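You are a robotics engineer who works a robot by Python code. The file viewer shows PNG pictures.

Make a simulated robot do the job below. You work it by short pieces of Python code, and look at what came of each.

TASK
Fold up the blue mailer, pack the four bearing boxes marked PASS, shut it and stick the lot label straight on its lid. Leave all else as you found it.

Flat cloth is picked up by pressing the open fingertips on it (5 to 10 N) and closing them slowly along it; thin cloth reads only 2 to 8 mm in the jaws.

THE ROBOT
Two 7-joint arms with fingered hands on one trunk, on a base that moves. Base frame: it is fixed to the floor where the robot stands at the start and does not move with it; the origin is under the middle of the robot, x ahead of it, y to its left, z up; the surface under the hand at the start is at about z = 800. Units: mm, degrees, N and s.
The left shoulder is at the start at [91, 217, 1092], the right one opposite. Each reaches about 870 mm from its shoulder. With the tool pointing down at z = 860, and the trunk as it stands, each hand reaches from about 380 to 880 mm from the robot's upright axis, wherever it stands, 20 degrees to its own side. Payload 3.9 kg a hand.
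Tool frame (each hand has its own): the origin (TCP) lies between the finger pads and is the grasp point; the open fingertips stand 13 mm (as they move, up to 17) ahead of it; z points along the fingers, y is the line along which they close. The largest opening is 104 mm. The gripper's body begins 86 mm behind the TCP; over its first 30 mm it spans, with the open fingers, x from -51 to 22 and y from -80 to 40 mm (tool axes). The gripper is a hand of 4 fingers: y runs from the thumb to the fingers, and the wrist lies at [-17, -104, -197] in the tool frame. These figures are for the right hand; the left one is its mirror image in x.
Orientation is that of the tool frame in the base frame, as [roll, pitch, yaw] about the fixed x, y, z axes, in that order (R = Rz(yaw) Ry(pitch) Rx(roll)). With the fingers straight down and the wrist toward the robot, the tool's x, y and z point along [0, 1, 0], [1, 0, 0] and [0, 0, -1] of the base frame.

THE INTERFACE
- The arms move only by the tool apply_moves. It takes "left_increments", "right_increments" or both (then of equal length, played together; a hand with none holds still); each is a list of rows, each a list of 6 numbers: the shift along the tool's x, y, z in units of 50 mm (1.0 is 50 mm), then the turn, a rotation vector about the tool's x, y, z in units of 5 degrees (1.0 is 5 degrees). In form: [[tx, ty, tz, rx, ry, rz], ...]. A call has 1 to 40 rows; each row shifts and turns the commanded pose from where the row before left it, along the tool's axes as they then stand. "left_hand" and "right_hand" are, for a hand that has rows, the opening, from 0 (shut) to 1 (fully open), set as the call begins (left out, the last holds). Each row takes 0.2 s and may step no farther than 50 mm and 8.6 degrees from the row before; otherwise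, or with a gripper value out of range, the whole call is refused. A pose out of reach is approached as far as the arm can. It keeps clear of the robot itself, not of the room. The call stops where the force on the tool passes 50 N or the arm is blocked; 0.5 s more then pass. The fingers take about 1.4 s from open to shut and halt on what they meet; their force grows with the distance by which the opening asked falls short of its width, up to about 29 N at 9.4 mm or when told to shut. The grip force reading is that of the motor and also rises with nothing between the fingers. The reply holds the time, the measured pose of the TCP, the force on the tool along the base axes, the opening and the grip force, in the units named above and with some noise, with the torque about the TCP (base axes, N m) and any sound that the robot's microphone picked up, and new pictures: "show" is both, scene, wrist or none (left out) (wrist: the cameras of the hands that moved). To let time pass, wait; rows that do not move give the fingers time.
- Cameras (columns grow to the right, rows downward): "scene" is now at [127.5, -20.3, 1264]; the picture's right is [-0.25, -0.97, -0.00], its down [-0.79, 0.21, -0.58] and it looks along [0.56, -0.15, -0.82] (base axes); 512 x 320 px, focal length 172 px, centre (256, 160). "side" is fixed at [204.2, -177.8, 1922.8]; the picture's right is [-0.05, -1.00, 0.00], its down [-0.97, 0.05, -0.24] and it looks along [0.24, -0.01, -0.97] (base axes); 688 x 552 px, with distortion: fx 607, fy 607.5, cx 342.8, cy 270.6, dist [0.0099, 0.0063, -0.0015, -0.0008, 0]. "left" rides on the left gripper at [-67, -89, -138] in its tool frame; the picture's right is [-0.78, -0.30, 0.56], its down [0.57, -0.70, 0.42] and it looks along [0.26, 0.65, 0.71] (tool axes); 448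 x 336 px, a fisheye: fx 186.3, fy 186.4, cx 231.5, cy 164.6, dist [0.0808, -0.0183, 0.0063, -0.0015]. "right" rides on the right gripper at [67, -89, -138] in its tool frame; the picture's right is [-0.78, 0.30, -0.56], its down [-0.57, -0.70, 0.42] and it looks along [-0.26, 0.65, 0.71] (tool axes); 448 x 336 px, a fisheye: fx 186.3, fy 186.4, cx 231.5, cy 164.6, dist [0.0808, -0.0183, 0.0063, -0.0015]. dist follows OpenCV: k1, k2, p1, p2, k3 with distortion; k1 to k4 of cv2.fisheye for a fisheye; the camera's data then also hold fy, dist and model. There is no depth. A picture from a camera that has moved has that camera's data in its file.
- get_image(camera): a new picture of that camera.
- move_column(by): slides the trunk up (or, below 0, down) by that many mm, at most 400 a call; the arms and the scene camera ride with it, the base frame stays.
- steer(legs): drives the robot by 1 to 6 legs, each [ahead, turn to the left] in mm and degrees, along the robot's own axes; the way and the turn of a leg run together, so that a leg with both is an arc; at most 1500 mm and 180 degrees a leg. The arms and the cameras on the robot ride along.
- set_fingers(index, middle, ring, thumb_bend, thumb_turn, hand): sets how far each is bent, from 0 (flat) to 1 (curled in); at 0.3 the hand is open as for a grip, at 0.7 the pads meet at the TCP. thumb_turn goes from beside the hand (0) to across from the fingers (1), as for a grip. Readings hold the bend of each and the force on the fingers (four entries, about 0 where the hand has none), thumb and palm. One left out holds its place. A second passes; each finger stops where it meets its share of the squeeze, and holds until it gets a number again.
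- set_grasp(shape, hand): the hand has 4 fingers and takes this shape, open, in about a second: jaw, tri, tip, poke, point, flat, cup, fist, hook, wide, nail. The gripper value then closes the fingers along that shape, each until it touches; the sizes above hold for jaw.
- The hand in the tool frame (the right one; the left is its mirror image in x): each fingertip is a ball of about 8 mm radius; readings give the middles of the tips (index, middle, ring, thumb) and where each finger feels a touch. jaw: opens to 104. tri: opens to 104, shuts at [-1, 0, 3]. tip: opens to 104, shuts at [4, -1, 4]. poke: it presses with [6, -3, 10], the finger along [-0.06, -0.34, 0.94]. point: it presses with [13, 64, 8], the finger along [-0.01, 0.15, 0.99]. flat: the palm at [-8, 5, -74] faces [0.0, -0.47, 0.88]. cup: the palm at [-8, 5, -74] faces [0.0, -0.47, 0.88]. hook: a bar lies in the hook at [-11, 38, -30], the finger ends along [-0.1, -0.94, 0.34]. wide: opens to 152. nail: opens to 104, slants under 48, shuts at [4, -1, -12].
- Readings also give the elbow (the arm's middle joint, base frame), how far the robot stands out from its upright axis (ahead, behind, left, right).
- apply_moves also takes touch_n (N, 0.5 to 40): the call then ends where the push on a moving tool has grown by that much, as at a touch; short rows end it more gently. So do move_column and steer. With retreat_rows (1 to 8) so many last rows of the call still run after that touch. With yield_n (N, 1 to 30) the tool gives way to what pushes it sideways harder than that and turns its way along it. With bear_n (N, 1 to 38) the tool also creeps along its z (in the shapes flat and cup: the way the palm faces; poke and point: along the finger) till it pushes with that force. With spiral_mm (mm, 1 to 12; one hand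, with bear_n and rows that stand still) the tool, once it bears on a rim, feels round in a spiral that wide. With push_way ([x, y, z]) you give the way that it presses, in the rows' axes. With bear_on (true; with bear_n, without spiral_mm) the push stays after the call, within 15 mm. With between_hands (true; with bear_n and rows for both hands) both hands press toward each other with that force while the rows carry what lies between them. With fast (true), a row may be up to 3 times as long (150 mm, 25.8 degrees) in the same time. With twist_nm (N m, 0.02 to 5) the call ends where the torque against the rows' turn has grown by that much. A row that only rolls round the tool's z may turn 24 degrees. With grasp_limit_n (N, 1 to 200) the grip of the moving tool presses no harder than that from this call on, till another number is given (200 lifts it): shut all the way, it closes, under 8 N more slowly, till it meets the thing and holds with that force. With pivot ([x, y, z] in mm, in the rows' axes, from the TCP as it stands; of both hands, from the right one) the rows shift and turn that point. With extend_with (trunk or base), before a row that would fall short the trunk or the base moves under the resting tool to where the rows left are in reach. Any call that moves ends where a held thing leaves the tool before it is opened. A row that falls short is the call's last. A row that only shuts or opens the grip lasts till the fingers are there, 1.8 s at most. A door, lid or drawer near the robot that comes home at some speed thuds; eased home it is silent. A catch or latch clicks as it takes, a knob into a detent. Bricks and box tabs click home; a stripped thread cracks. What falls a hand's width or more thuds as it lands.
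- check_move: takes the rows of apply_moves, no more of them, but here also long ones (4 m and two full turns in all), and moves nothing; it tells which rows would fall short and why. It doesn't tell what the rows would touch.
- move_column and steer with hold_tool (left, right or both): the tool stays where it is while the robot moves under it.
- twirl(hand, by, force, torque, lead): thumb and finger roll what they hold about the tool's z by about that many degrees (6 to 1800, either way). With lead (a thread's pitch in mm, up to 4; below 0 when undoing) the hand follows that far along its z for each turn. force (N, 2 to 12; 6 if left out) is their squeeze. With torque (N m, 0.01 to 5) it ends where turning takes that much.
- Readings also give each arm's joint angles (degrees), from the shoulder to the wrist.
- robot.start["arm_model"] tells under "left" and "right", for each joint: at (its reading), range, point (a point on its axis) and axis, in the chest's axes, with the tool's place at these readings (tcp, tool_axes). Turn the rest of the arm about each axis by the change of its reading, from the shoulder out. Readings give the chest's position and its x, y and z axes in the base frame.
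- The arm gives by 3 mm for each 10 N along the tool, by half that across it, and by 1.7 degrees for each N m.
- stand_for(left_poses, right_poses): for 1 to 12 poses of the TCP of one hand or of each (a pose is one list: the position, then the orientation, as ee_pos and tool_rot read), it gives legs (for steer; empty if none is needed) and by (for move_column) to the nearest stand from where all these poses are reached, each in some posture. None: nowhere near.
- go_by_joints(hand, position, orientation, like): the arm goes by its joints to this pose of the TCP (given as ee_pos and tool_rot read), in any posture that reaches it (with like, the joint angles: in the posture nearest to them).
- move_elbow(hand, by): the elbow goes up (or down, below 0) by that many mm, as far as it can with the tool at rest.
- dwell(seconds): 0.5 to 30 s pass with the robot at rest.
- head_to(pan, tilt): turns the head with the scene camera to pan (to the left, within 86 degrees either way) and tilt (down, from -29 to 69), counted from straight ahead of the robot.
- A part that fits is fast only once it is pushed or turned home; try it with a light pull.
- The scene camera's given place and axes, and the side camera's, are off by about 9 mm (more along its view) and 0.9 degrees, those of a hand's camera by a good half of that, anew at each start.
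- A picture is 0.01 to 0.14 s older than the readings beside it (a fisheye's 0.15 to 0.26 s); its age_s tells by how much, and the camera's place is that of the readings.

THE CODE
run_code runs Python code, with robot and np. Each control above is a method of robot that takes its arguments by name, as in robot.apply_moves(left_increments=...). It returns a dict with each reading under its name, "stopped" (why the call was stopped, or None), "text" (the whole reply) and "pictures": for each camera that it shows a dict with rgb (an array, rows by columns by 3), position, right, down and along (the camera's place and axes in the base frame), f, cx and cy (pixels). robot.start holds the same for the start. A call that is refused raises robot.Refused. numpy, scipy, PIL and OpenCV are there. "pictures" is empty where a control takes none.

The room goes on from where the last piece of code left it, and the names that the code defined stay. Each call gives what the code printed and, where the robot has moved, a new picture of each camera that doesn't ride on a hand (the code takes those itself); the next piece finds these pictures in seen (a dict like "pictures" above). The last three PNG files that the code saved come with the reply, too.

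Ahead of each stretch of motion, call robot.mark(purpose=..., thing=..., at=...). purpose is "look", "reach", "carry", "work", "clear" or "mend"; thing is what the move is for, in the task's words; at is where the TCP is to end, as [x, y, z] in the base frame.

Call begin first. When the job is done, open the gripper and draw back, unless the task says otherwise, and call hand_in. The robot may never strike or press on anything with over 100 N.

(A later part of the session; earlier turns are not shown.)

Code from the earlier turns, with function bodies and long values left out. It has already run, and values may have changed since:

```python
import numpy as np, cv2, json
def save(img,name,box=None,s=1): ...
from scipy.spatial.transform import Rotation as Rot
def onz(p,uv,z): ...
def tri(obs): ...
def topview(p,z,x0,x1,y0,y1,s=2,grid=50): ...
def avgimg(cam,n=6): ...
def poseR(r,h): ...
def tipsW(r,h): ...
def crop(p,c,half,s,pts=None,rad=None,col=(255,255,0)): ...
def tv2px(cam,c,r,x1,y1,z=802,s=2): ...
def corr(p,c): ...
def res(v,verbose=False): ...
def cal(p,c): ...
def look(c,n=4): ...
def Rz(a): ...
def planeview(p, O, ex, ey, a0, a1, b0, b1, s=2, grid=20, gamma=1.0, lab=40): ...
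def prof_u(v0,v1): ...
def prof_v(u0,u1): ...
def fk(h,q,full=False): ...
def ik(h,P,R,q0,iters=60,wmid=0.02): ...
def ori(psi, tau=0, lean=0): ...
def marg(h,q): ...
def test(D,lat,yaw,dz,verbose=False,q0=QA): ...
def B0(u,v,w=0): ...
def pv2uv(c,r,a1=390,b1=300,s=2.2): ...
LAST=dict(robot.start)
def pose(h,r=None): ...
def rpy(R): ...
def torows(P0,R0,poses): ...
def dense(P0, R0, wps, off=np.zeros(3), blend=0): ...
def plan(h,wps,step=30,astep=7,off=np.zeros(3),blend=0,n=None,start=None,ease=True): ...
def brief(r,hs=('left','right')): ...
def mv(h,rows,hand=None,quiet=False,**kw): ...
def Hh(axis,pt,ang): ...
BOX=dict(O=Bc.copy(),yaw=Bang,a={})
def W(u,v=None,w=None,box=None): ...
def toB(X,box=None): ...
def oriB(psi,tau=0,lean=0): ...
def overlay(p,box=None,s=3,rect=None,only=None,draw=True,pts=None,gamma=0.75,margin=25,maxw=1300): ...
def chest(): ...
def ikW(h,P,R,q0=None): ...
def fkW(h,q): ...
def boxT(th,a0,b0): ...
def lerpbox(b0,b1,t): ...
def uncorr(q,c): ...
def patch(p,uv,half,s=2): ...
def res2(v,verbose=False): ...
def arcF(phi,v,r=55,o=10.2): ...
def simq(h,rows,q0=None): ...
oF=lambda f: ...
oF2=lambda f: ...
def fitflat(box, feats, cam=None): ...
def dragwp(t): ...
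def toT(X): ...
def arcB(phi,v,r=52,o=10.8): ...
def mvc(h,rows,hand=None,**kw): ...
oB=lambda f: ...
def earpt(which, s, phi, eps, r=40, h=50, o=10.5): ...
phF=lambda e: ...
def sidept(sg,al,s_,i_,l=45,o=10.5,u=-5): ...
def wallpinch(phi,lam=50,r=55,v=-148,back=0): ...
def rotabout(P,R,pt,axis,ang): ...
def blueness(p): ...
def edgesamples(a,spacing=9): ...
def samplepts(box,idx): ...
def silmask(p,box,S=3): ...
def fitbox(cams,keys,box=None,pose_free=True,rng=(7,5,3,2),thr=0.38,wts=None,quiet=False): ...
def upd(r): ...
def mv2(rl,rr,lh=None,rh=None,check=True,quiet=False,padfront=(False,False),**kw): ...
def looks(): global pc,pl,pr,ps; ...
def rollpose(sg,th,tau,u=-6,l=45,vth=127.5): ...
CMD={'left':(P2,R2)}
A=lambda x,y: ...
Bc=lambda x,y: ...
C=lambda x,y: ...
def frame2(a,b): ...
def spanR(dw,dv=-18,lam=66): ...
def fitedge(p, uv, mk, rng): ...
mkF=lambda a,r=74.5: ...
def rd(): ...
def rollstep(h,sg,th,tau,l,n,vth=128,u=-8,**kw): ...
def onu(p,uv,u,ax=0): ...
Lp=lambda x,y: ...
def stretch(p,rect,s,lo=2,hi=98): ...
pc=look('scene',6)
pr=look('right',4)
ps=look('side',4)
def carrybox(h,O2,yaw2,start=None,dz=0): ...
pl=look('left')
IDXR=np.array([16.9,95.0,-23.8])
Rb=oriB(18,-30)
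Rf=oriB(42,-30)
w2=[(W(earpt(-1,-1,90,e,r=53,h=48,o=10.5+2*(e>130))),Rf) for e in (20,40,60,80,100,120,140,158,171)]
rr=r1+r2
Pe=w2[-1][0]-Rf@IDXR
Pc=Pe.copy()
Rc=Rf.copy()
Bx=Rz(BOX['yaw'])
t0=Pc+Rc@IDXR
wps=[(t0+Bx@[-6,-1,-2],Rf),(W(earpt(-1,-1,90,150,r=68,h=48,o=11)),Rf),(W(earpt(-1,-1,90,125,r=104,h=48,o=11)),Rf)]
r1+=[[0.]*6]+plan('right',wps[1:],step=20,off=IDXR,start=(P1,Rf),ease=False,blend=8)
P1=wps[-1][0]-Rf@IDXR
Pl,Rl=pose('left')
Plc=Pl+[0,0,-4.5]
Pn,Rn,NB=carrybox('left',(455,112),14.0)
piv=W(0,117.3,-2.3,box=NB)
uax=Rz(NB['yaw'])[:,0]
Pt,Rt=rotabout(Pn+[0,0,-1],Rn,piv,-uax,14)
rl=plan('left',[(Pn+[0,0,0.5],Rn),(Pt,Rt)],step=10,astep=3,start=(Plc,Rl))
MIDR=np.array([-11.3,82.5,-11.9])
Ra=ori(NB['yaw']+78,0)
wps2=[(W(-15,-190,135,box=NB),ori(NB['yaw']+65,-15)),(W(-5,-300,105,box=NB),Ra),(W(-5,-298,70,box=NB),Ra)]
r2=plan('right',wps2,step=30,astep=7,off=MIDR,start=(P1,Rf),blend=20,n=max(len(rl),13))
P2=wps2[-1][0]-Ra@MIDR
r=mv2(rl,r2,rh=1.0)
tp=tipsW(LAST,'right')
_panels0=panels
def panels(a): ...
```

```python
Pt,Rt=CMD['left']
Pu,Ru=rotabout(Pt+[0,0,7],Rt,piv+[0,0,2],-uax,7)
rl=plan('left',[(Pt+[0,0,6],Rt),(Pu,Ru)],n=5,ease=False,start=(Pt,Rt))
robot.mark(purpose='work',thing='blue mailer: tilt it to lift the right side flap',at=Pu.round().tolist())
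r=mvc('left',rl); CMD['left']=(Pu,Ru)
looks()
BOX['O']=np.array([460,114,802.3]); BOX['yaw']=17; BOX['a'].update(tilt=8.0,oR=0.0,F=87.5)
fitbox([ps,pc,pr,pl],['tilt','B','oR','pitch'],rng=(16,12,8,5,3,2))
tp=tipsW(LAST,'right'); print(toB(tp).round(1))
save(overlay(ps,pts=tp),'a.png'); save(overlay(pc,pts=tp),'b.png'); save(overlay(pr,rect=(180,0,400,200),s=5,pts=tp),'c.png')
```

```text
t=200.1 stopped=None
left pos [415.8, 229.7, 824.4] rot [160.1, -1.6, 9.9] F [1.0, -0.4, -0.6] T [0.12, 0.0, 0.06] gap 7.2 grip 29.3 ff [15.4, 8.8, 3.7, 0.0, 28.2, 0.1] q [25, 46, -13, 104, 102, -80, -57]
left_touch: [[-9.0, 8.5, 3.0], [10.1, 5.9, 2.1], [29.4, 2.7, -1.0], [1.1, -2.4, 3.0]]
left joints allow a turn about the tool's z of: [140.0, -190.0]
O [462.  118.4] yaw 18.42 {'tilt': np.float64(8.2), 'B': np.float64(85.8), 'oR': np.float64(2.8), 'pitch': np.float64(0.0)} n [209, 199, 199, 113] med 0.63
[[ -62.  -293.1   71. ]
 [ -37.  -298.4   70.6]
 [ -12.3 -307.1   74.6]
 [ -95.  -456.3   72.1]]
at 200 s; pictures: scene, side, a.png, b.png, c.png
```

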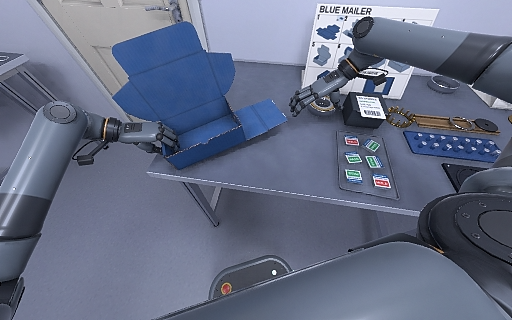

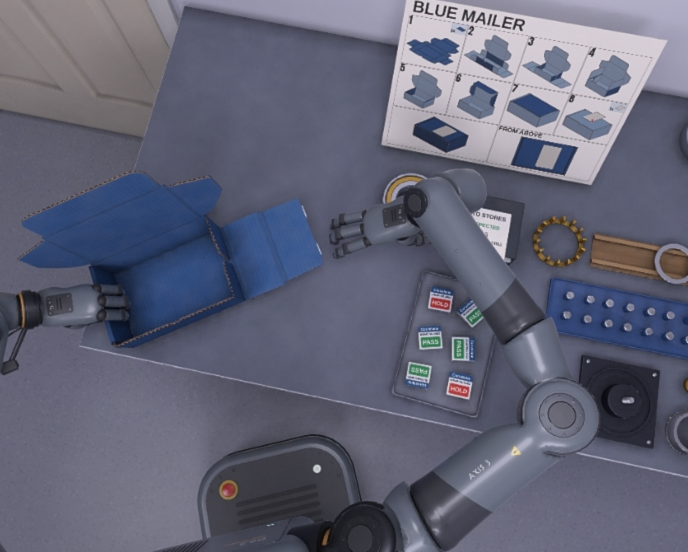

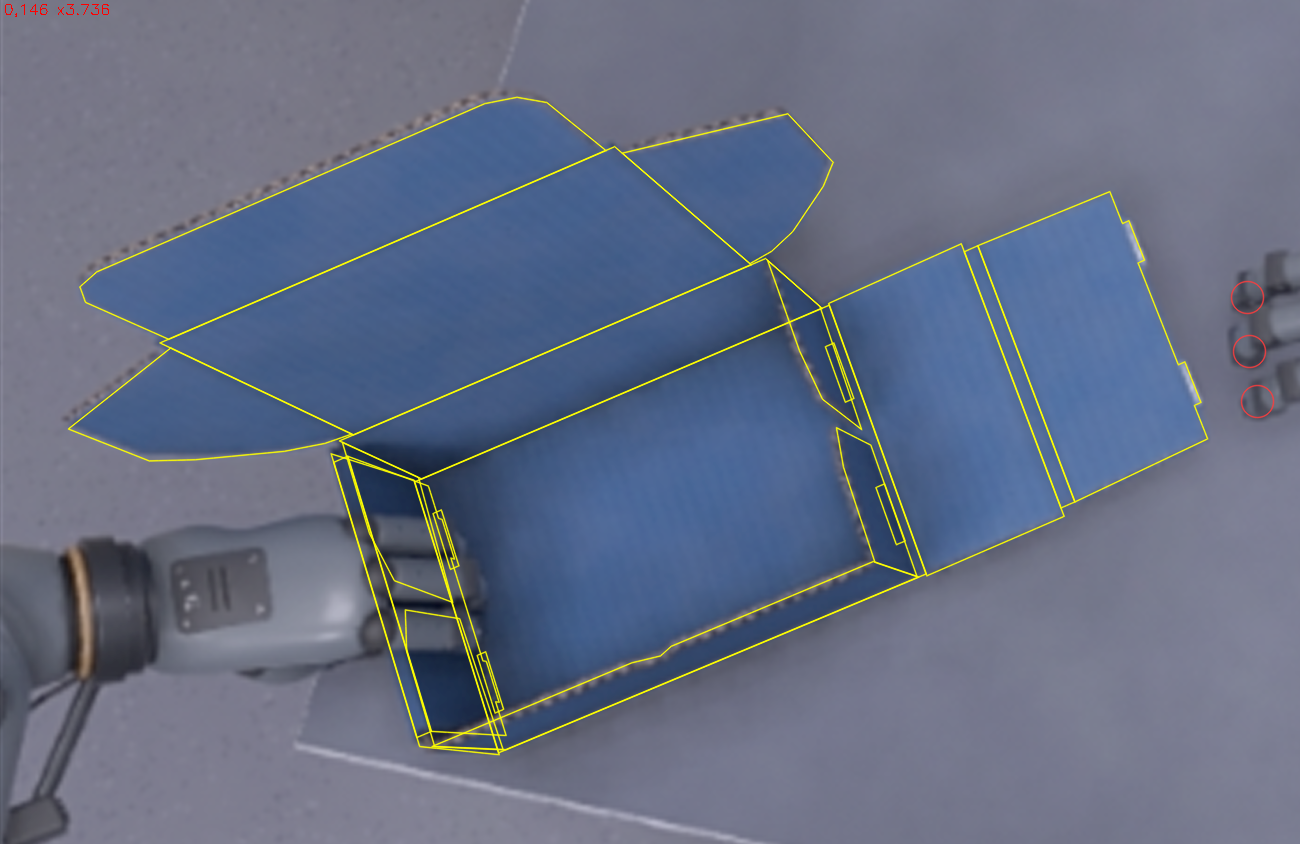

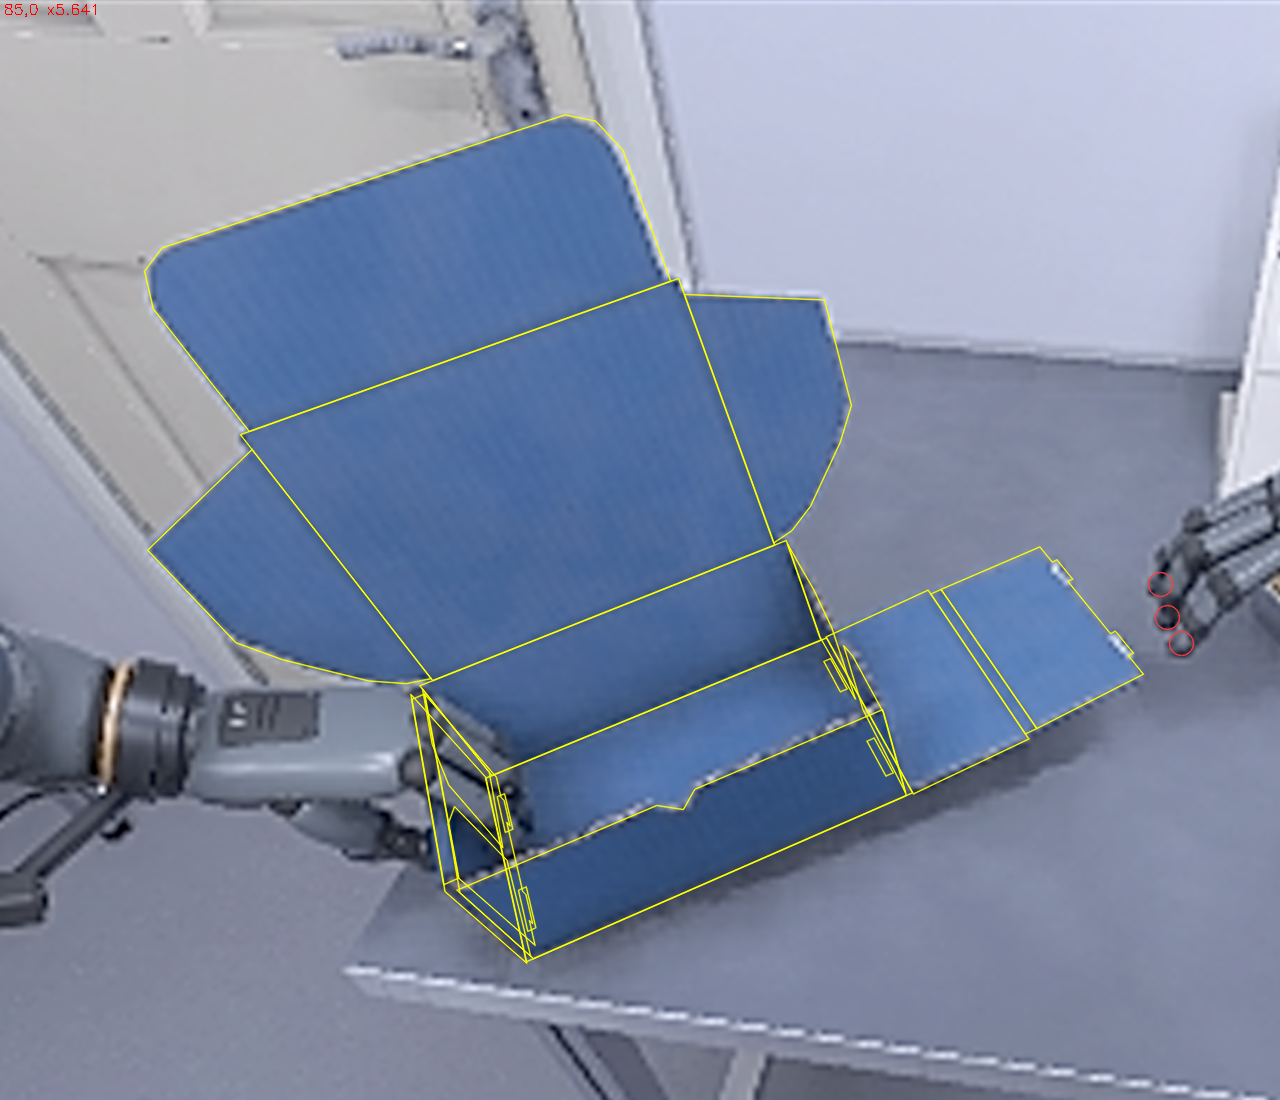

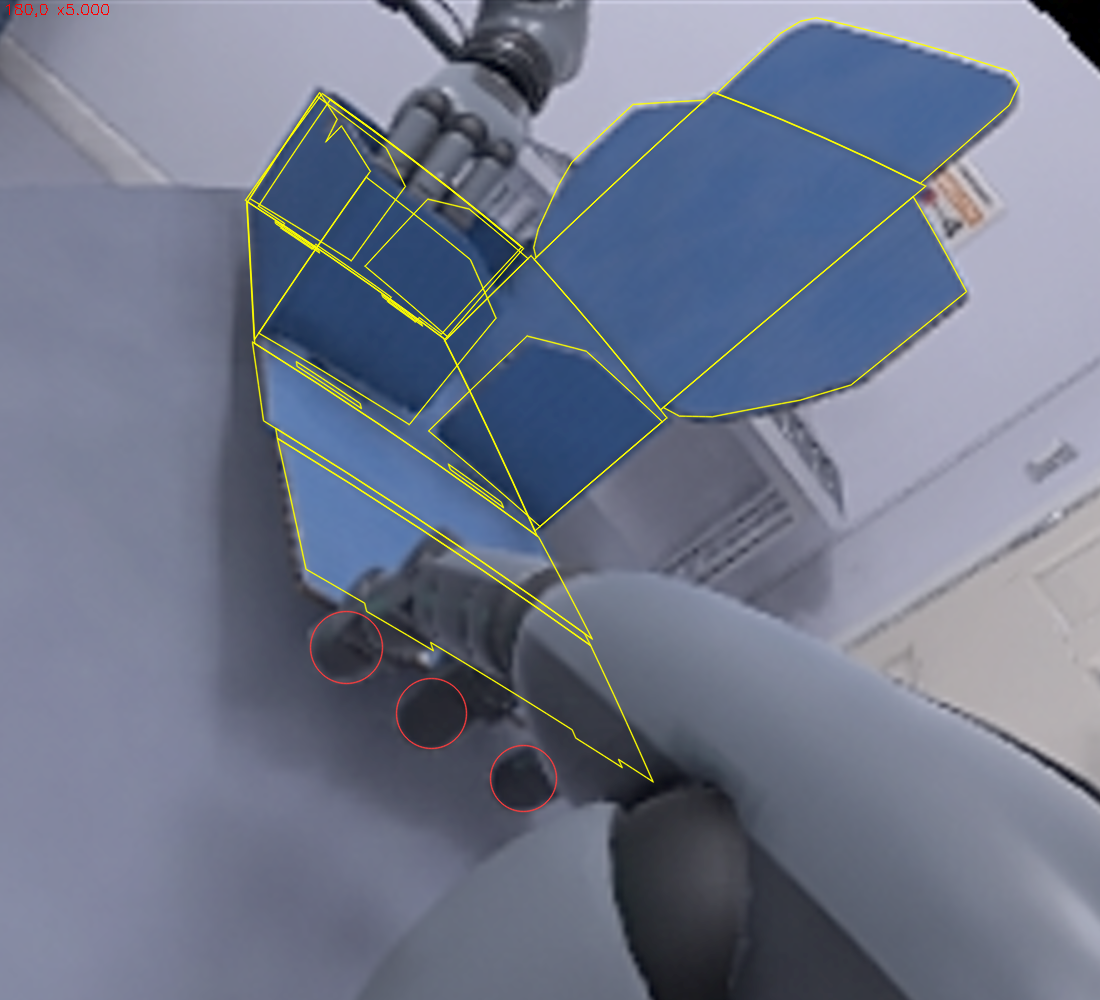

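```python
save(overlay(ps,rect=(300,160,440,290),s=8,draw=False,pts=tp,gamma=0.6),'a.png'); save(overlay(pc,rect=(270,50,370,130),s=11,draw=False,pts=tp,gamma=0.6),'b.png')
save(topview(ps,802,380,720,-480,-100,s=3),'c.png')
```

```text
at 200 s; pictures: a.png, b.png, c.png
```

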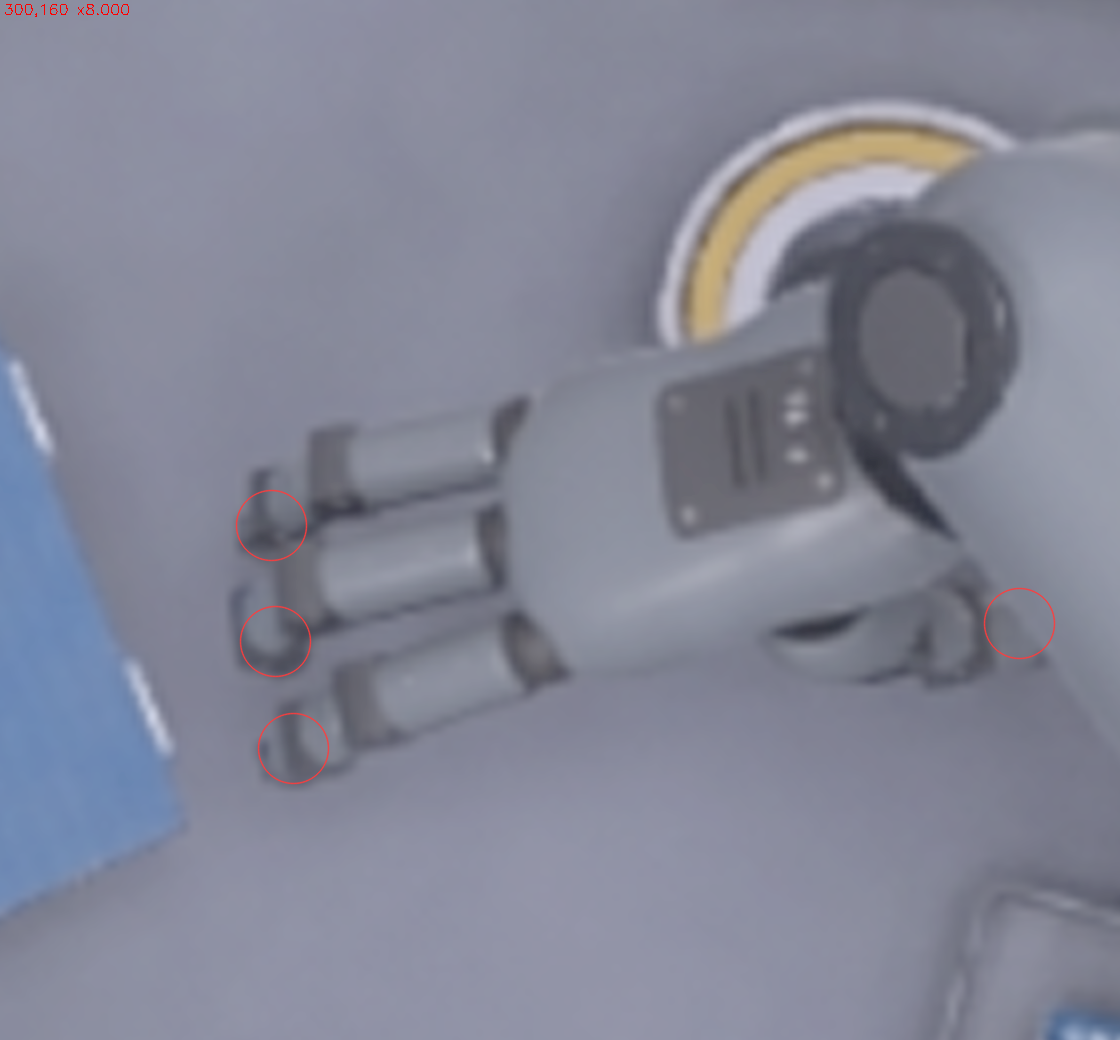

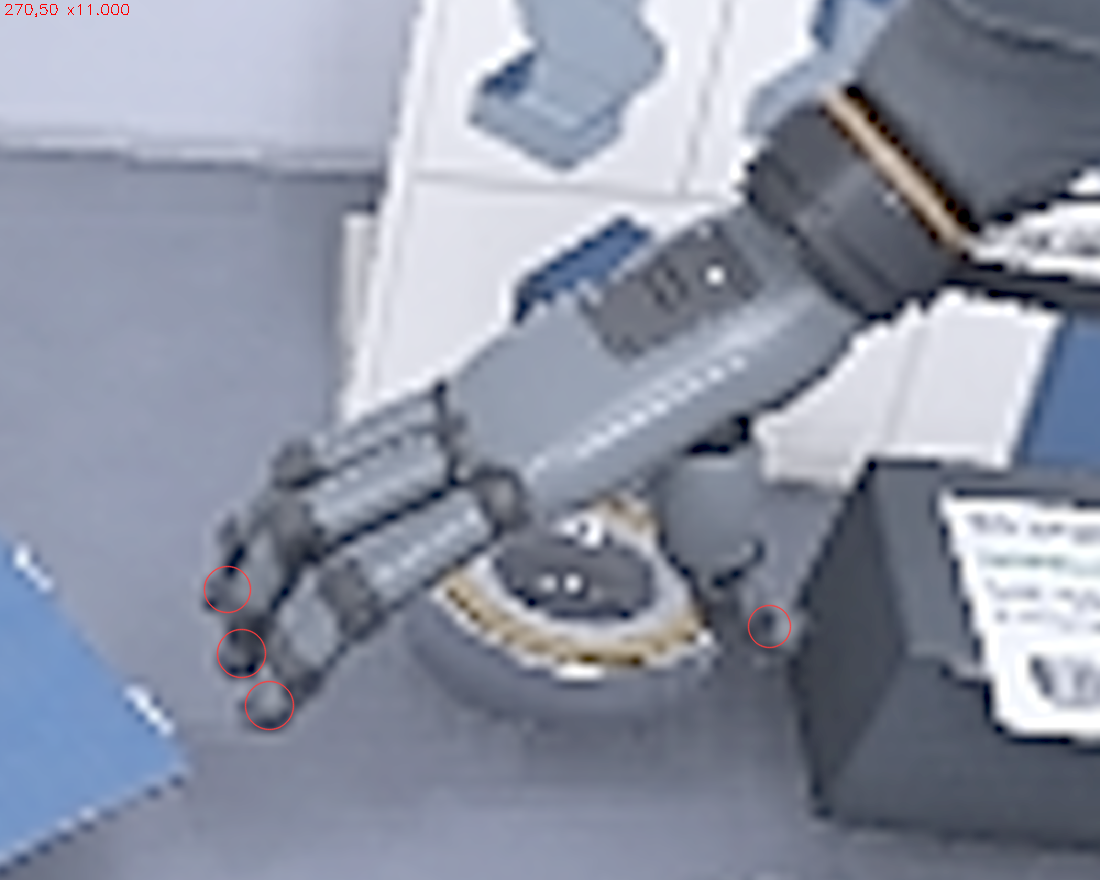

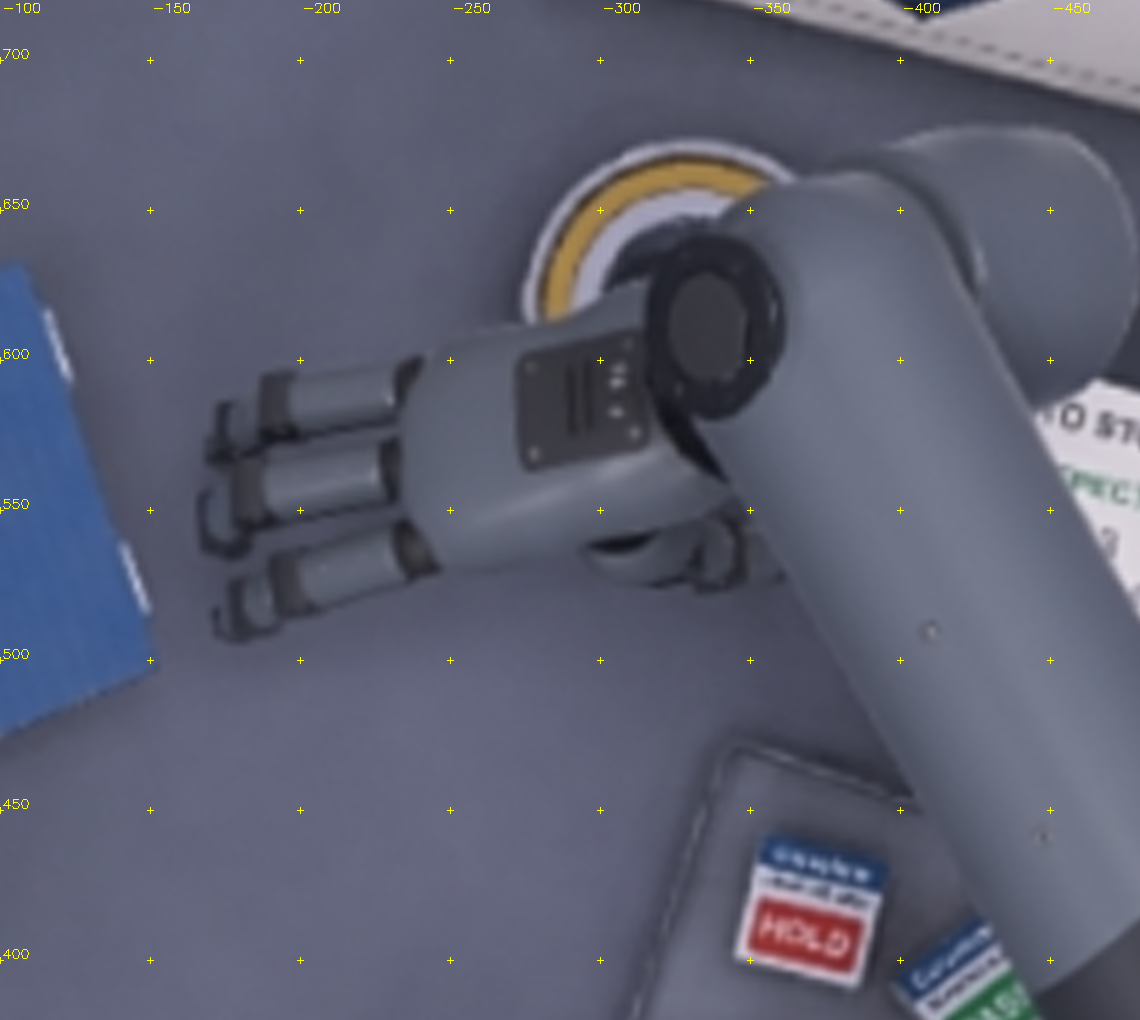

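```python
MIDF=np.array([-11.2,105,-18.5])
def sp(al,th=0,l=48,u=-5,o=10.5): return W(sidept(-1,al,th,th,l=l,o=o,u=u))
wA=[(W(-12,-287,50),oriB(70,0)),(W(-8,-284,23),oriB(70,0)),(W(-5,-248,22),oriB(71,0))]
wB=[(sp(22),oriB(73,3)),(sp(35),oriB(77,7)),(sp(50),oriB(81,11)),(sp(65),oriB(85,14)),(sp(80),oriB(88,16)),(sp(90),oriB(90,17)),(sp(90,7),oriB(90,17))]
for p_,R_ in wA+wB: print(toB(p_).round(), 'thumb',(p_+R_@(np.array([0,-84,-14.6])-MIDF)).round())
rA=plan('right',wA,step=18,off=MIDF,blend=8,ease=False); PA=wA[-1][0]-wA[-1][1]@MIDF
rB=plan('right',wB,step=15,astep=5,off=MIDF,blend=6,start=(PA,wA[-1][1]))
PB=wB[-1][0]-wB[-1][1]@MIDF
Pl,Rl=pose('left'); uax=Rz(BOX['yaw'])[:,0]; piv=W(0,117.3,-2.3)
Pf,_=rotabout(Pl,Rl,piv,uax,BOX['a']['tilt']); _,Rf_=rotabout(Pl,Rl,piv,uax,25)
Pf=Pf+[0,0,-5]
rl=[[0.]*6]*(len(rA)-1)+plan('left',[(Pf,Rf_)],n=6,ease=False)
print(toB(Pf).round(1),len(rA),len(rB),simq('right',rA+rB),simq('left',rl))
t=robot.check_move(right_increments=rA+rB)['text']; print(t[:100])
```

```text
[ -12. -287.   50.] thumb [ 525. -346.  848.]
[  -8. -284.   23.] thumb [ 528. -342.  821.]
[  -5. -248.   22.] thumb [ 523. -307.  820.]
[  -5. -240.   38.] thumb [ 527. -300.  826.]
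[  -5. -229.   65.] thumb [ 536. -287.  840.]
[  -5. -208.   92.] thumb [ 542. -264.  854.]
[  -5. -180.  112.] thumb [ 546. -234.  865.]
[  -5. -149.  125.] thumb [ 545. -201.  871.]
[  -5. -126.  129.] thumb [ 543. -177.  872.]
[  -5. -114.  130.] thumb [ 539. -165.  873.]
[ -8.7 116.7  17.3] 5 14 ([(38, 0), (35, 0), (36, 0), (37, 0), (38, 0), (37, 0), (35, 0), (33, 0), (31, 0), (29, 0), (28, 0), (27, 0), (26, 0), (26, 0), (26, 0), (26, 0), (26, 0), (27, 0), (27, 0)], array([ 46.,  54., -25.,  86., 117., -88., -65.])) ([(39, 0), (39, 0), (39, 0), (39, 0), (40, 0), (39, 0), (38, 0), (38, 0), (38, 0), (38, 0)], array([ 51.,  62., -47., 106., 101., -73., -42.]))
every row is in reach
right fingertips at the last pose, as now bent (base frame): [[474.0, -18.0, 9
at 200 s; pictures: scene, side
```

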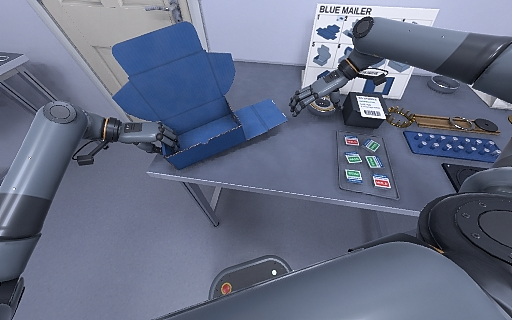

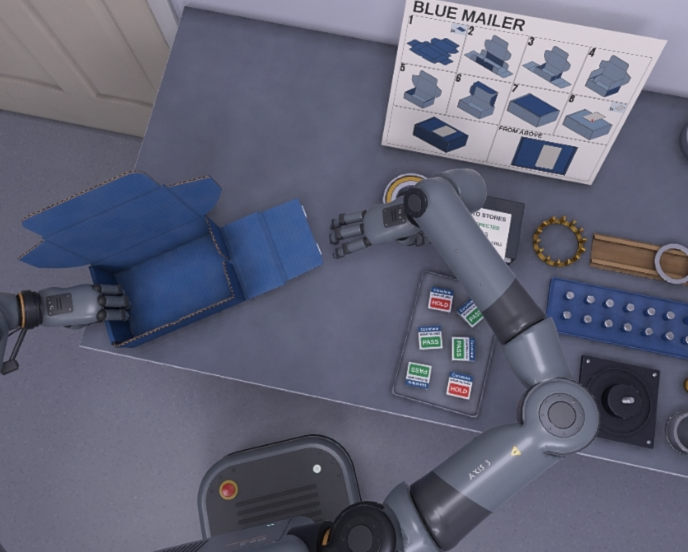

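```python
rB1=plan('right',wB[:3],step=14,astep=5,off=MIDF,blend=6,start=(PA,wA[-1][1]),n=7,ease=False)
PB1=wB[2][0]-wB[2][1]@MIDF
robot.mark(purpose='work',thing='blue mailer: raise the right side flap',at=PB1.round().tolist())
r=upd(robot.set_fingers(index=0.0,middle=0.0,ring=0.0,hand='right')); print(r['right_fingertips'])
r=mv2(rl,rA+rB1); CMD['left']=(Pf,Rf_); CMD['right']=(PB1,wB[2][1])
looks()
BOX['a'].update(tilt=0.5,oR=50.0,pitch=0)
fitbox([ps,pc,pr,pl],['tilt','B','oR','sR'],rng=(10,7,5,3,2))
tp=tipsW(LAST,'right'); print(toB(tp).round(1),toB(tipsW(LAST,'left')).round(1))
save(overlay(ps,pts=tp),'a.png'); save(overlay(pc,pts=tp),'b.png'); save(overlay(pr,rect=(0,0,448,336),s=2.8,pts=tp),'c.png')
```

```text
[[16.2, 96.4, -24.6], [-11.0, 105.3, -18.2], [-38.9, 97.3, -24.2], [-0.2, -84.1, -14.6]]
t=205.0 stopped=None
left pos [415.3, 226.3, 821.9] rot [-175.6, 2.0, 10.2] F [-2.4, 0.8, 6.2] T [-0.29, -0.12, 0.07] gap 7.9 grip 29.1 ff [15.8, 9.0, 1.5, 0.0, 27.0, 0.0] q [38, 48, -28, 107, 88, -88, -40]
right pos [527.2, -180.6, 856.0] rot [169.2, 0.0, -170.3] F [0.4, -1.3, -0.9] T [-0.09, 0.01, 0.01] gap 165.6 grip 0.7 ff [0.0, 1.5, 0.0, 0.1, 0.0, 0.0] q [64, 78, -63, 84, 140, -72, -78]
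left_touch: [[-8.4, 6.0, 2.9], [8.6, 5.6, 6.2], [30.7, 1.6, 1.2], [0.9, -3.9, 0.8]]
right_touch: [None, [-7.9, 115.2, -21.0], None, None]
left joints allow a turn about the tool's z of: [150.0, -120.0]
right joints allow a turn about the tool's z of: [60.0, -120.0]
O [456.4 117.2] yaw 16.00 {'tilt': np.float64(9.8), 'B': np.float64(86.9), 'oR': np.float64(26.0), 'sR': np.float64(3.7)} n [207, 192, 276, 117] med 0.66
[[ -20.9 -214.5   95.2]
 [   7.3 -206.6   93.3]
 [  34.6 -219.6   95.7]
 [ -23.2 -390.6   52.3]] [[-18.5 107.4  17.5]
 [ -0.  106.3  16.5]
 [ 19.3 106.5  18.7]
 [ -7.7 127.1  17.6]]
at 205 s; pictures: scene, side, a.png, b.png, c.png
```

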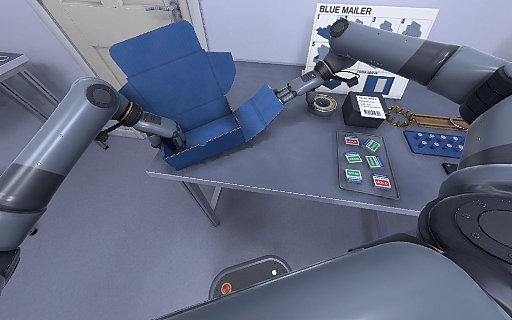

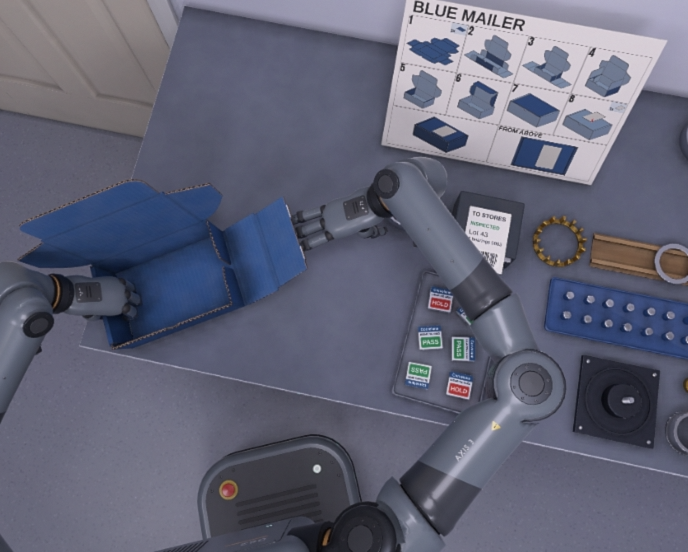

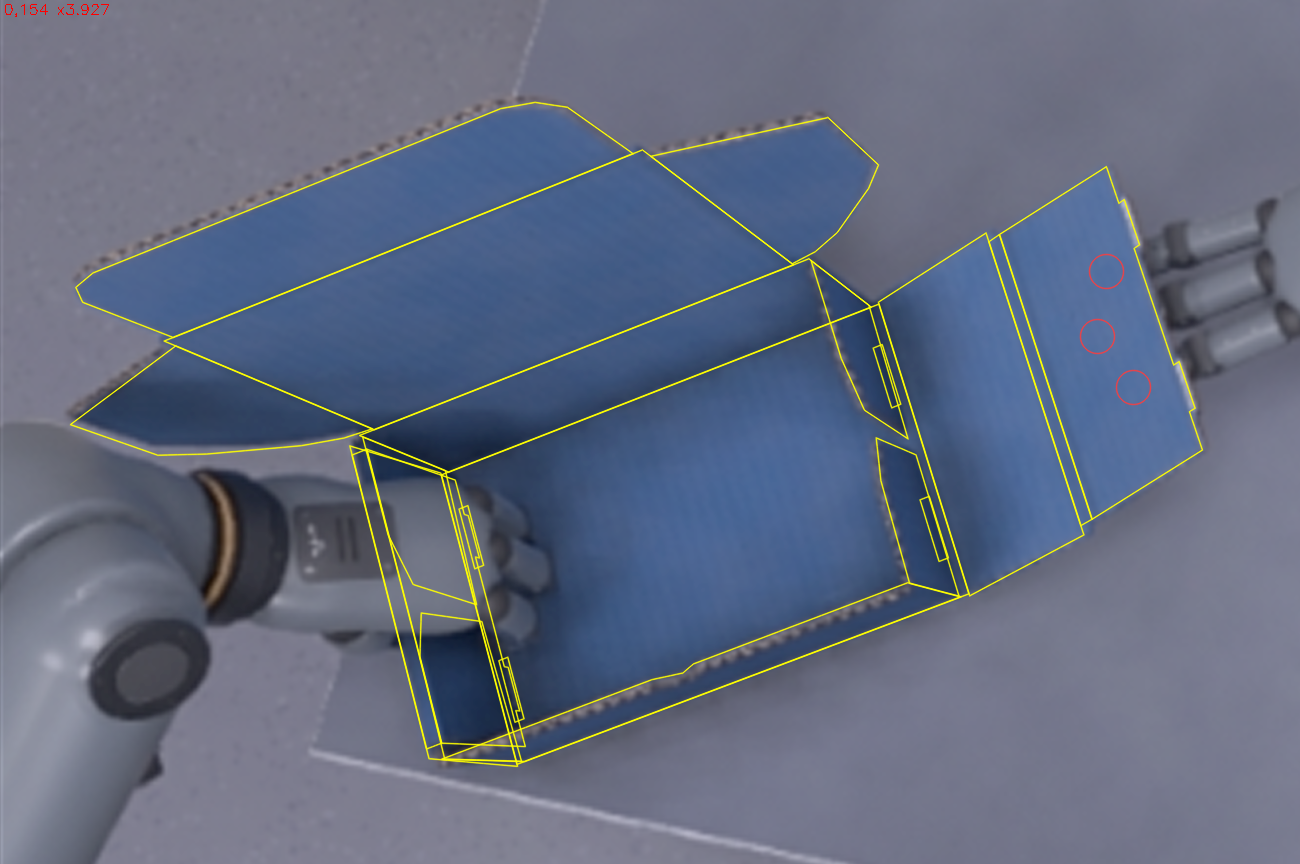

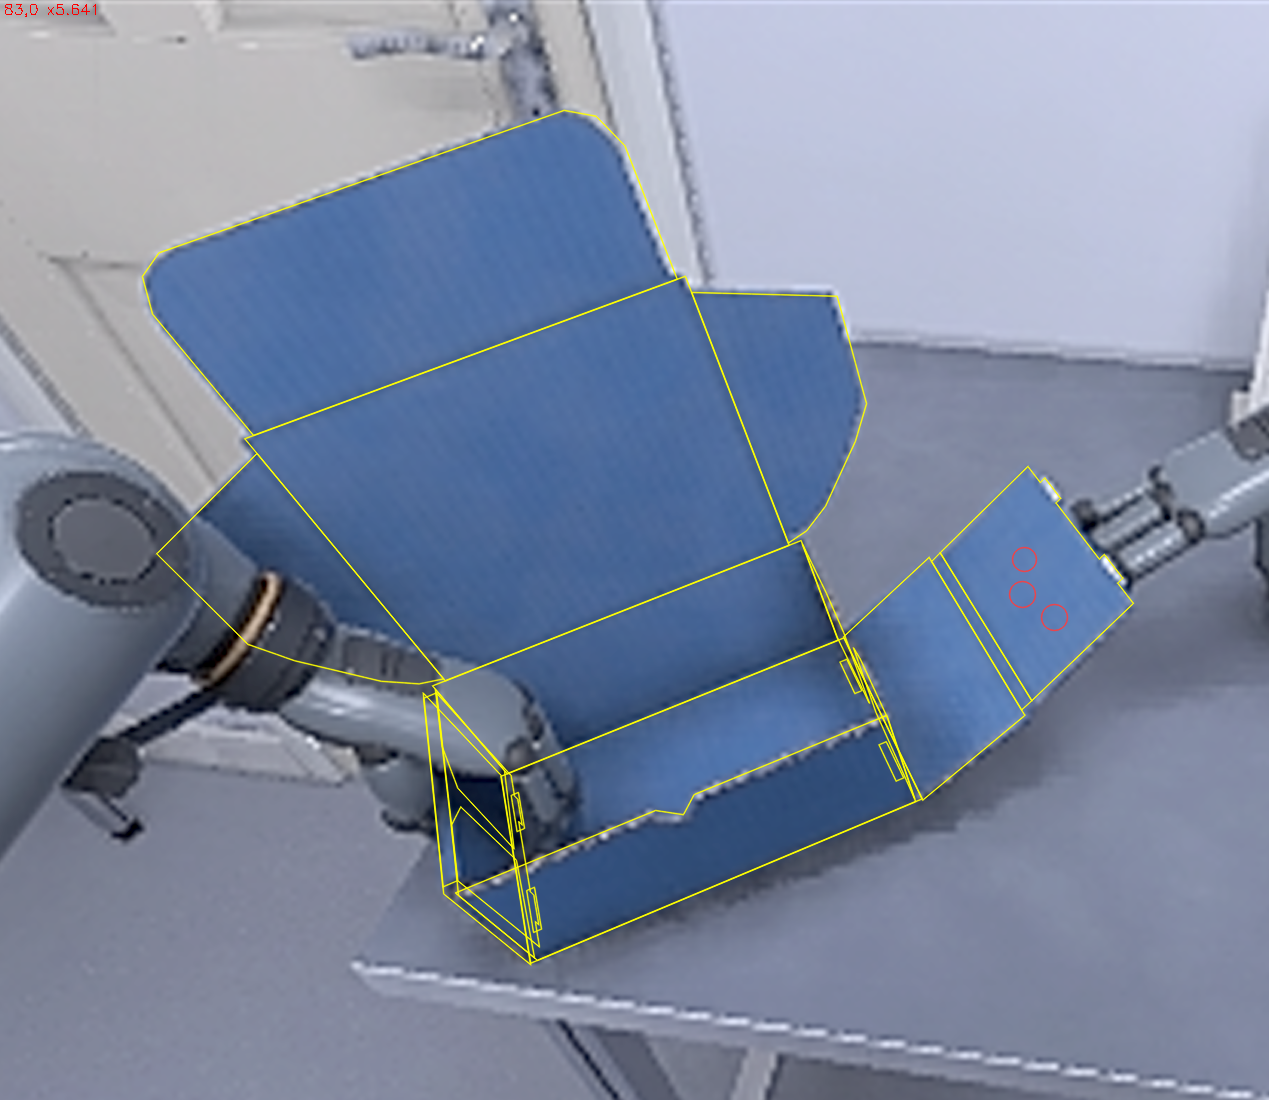

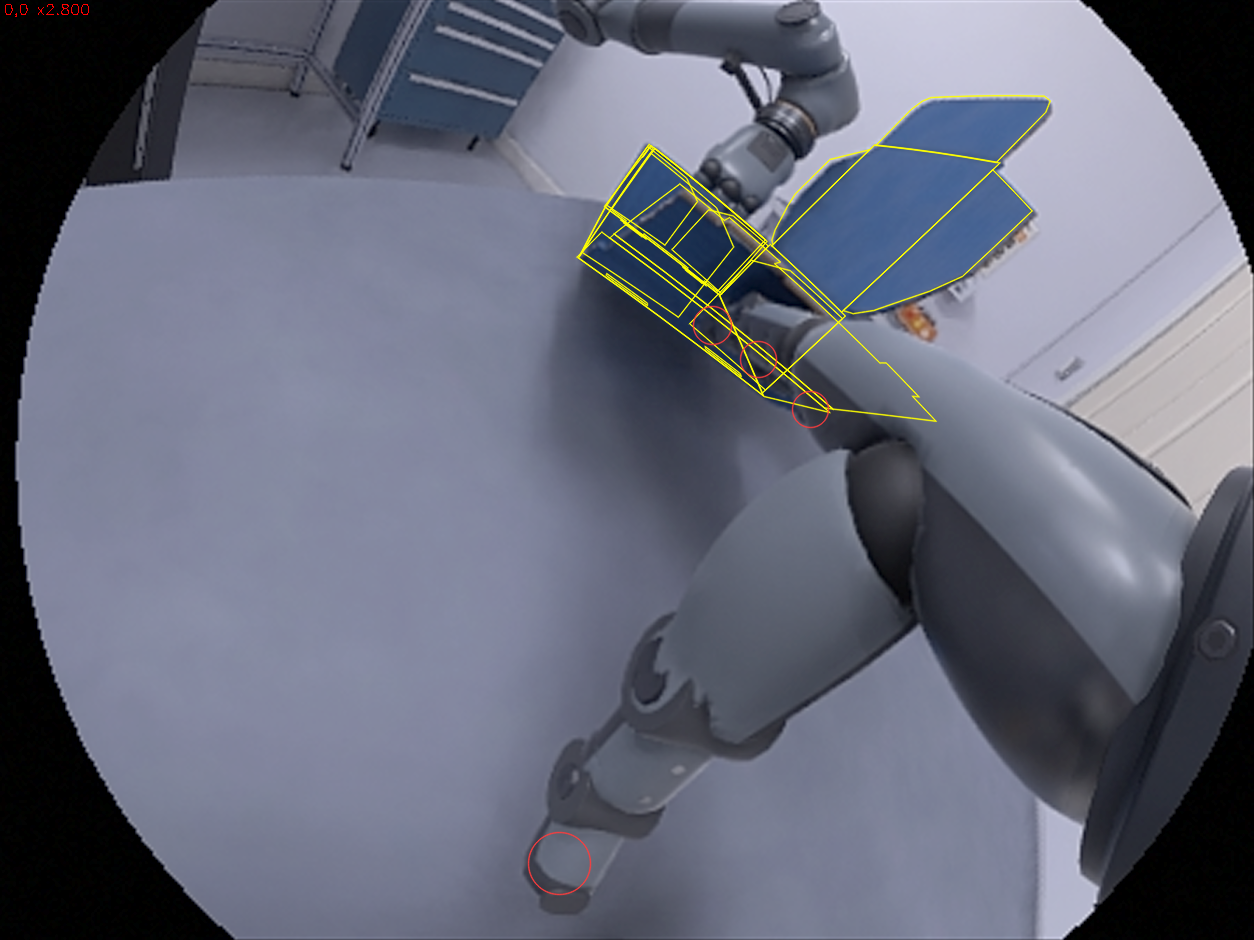

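```python
wB=[(sp(62,l=50),oriB(85,14)),(sp(76,l=52),oriB(88,16)),(sp(90,l=52),oriB(90,17)),(sp(90,5,l=52),oriB(90,17))]
rB=plan('right',wB,step=14,astep=5,off=MIDF,blend=6,start=CMD['right'])
PB=wB[-1][0]-wB[-1][1]@MIDF
uax=Rz(BOX['yaw'])[:,0]
Pf,Rf_=CMD['left']; _,Rg=rotabout(Pf,Rf_,Pf,uax,8); Pg=Pf+[0,0,-2]-2.5*Rz(BOX['yaw'])[:,1]
rl=plan('left',[(Pg,Rg)],n=4,ease=False,start=CMD['left'])
robot.mark(purpose='work',thing='blue mailer: raise the right side flap',at=PB.round().tolist())
r=mv2(rl,rB); CMD['left']=(Pg,Rg); CMD['right']=(PB,wB[-1][1])
looks()
BOX['a'].update(tilt=2,oR=86.0,sR=4,iR=4)
fitbox([ps,pc,pr,pl],['tilt','B','oR','sR'],rng=(10,7,5,3,2))
tp=tipsW(LAST,'right'); print(toB(tp).round(1),toB(tipsW(LAST,'left')).round(1))
save(overlay(ps,pts=tp),'a.png'); save(overlay(pc,pts=tp),'b.png'); save(overlay(pr,rect=(0,0,448,336),s=2.8,pts=tp),'c.png')
```

```text
t=208.4 stopped=None
left pos [417.3, 222.3, 821.7] rot [-167.7, 2.8, 10.2] F [-0.8, -1.5, 9.5] T [-0.1, -0.05, 0.1] gap 7.2 grip 29.2 ff [16.8, 7.4, 1.6, 0.0, 25.5, 0.0] q [43, 47, -33, 106, 84, -92, -36]
right pos [500.2, -90.7, 887.9] rot [163.1, 0.1, -164.1] F [-0.1, -0.8, 0.5] T [0.05, 0.0, 0.01] gap 165.6 grip 0.7 ff [0.1, 0.5, 0.0, 0.0, 0.0, 0.0] q [66, 73, -61, 90, 143, -70, -75]
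left_touch: [[-8.5, 5.8, 2.6], [9.4, 3.5, 3.6], [29.2, 1.7, 1.0], [0.7, -5.4, 1.1]]
right_touch: [None, [-12.9, 113.1, -16.7], None, None]
left joints allow a turn about the tool's z of: [150.0, -180.0]
right joints allow a turn about the tool's z of: [60.0, -120.0]
O [456.6 117.2] yaw 15.70 {'tilt': np.float64(-0.3), 'B': np.float64(87.0), 'oR': np.float64(91.6), 'sR': np.float64(4.7)} n [167, 165, 149, 100] med 0.58
[[ -32.  -127.6  137. ]
 [  -3.4 -117.2  131.5]
 [  24.2 -125.7  137.1]
 [ -13.8 -296.6   75.1]] [[-1.840e+01  1.035e+02  1.610e+01]
 [ 1.000e-01  1.024e+02  1.500e+01]
 [ 1.940e+01  1.024e+02  1.710e+01]
 [-7.400e+00  1.219e+02  1.850e+01]]
at 208 s; pictures: scene, side, a.png, b.png, c.png
```

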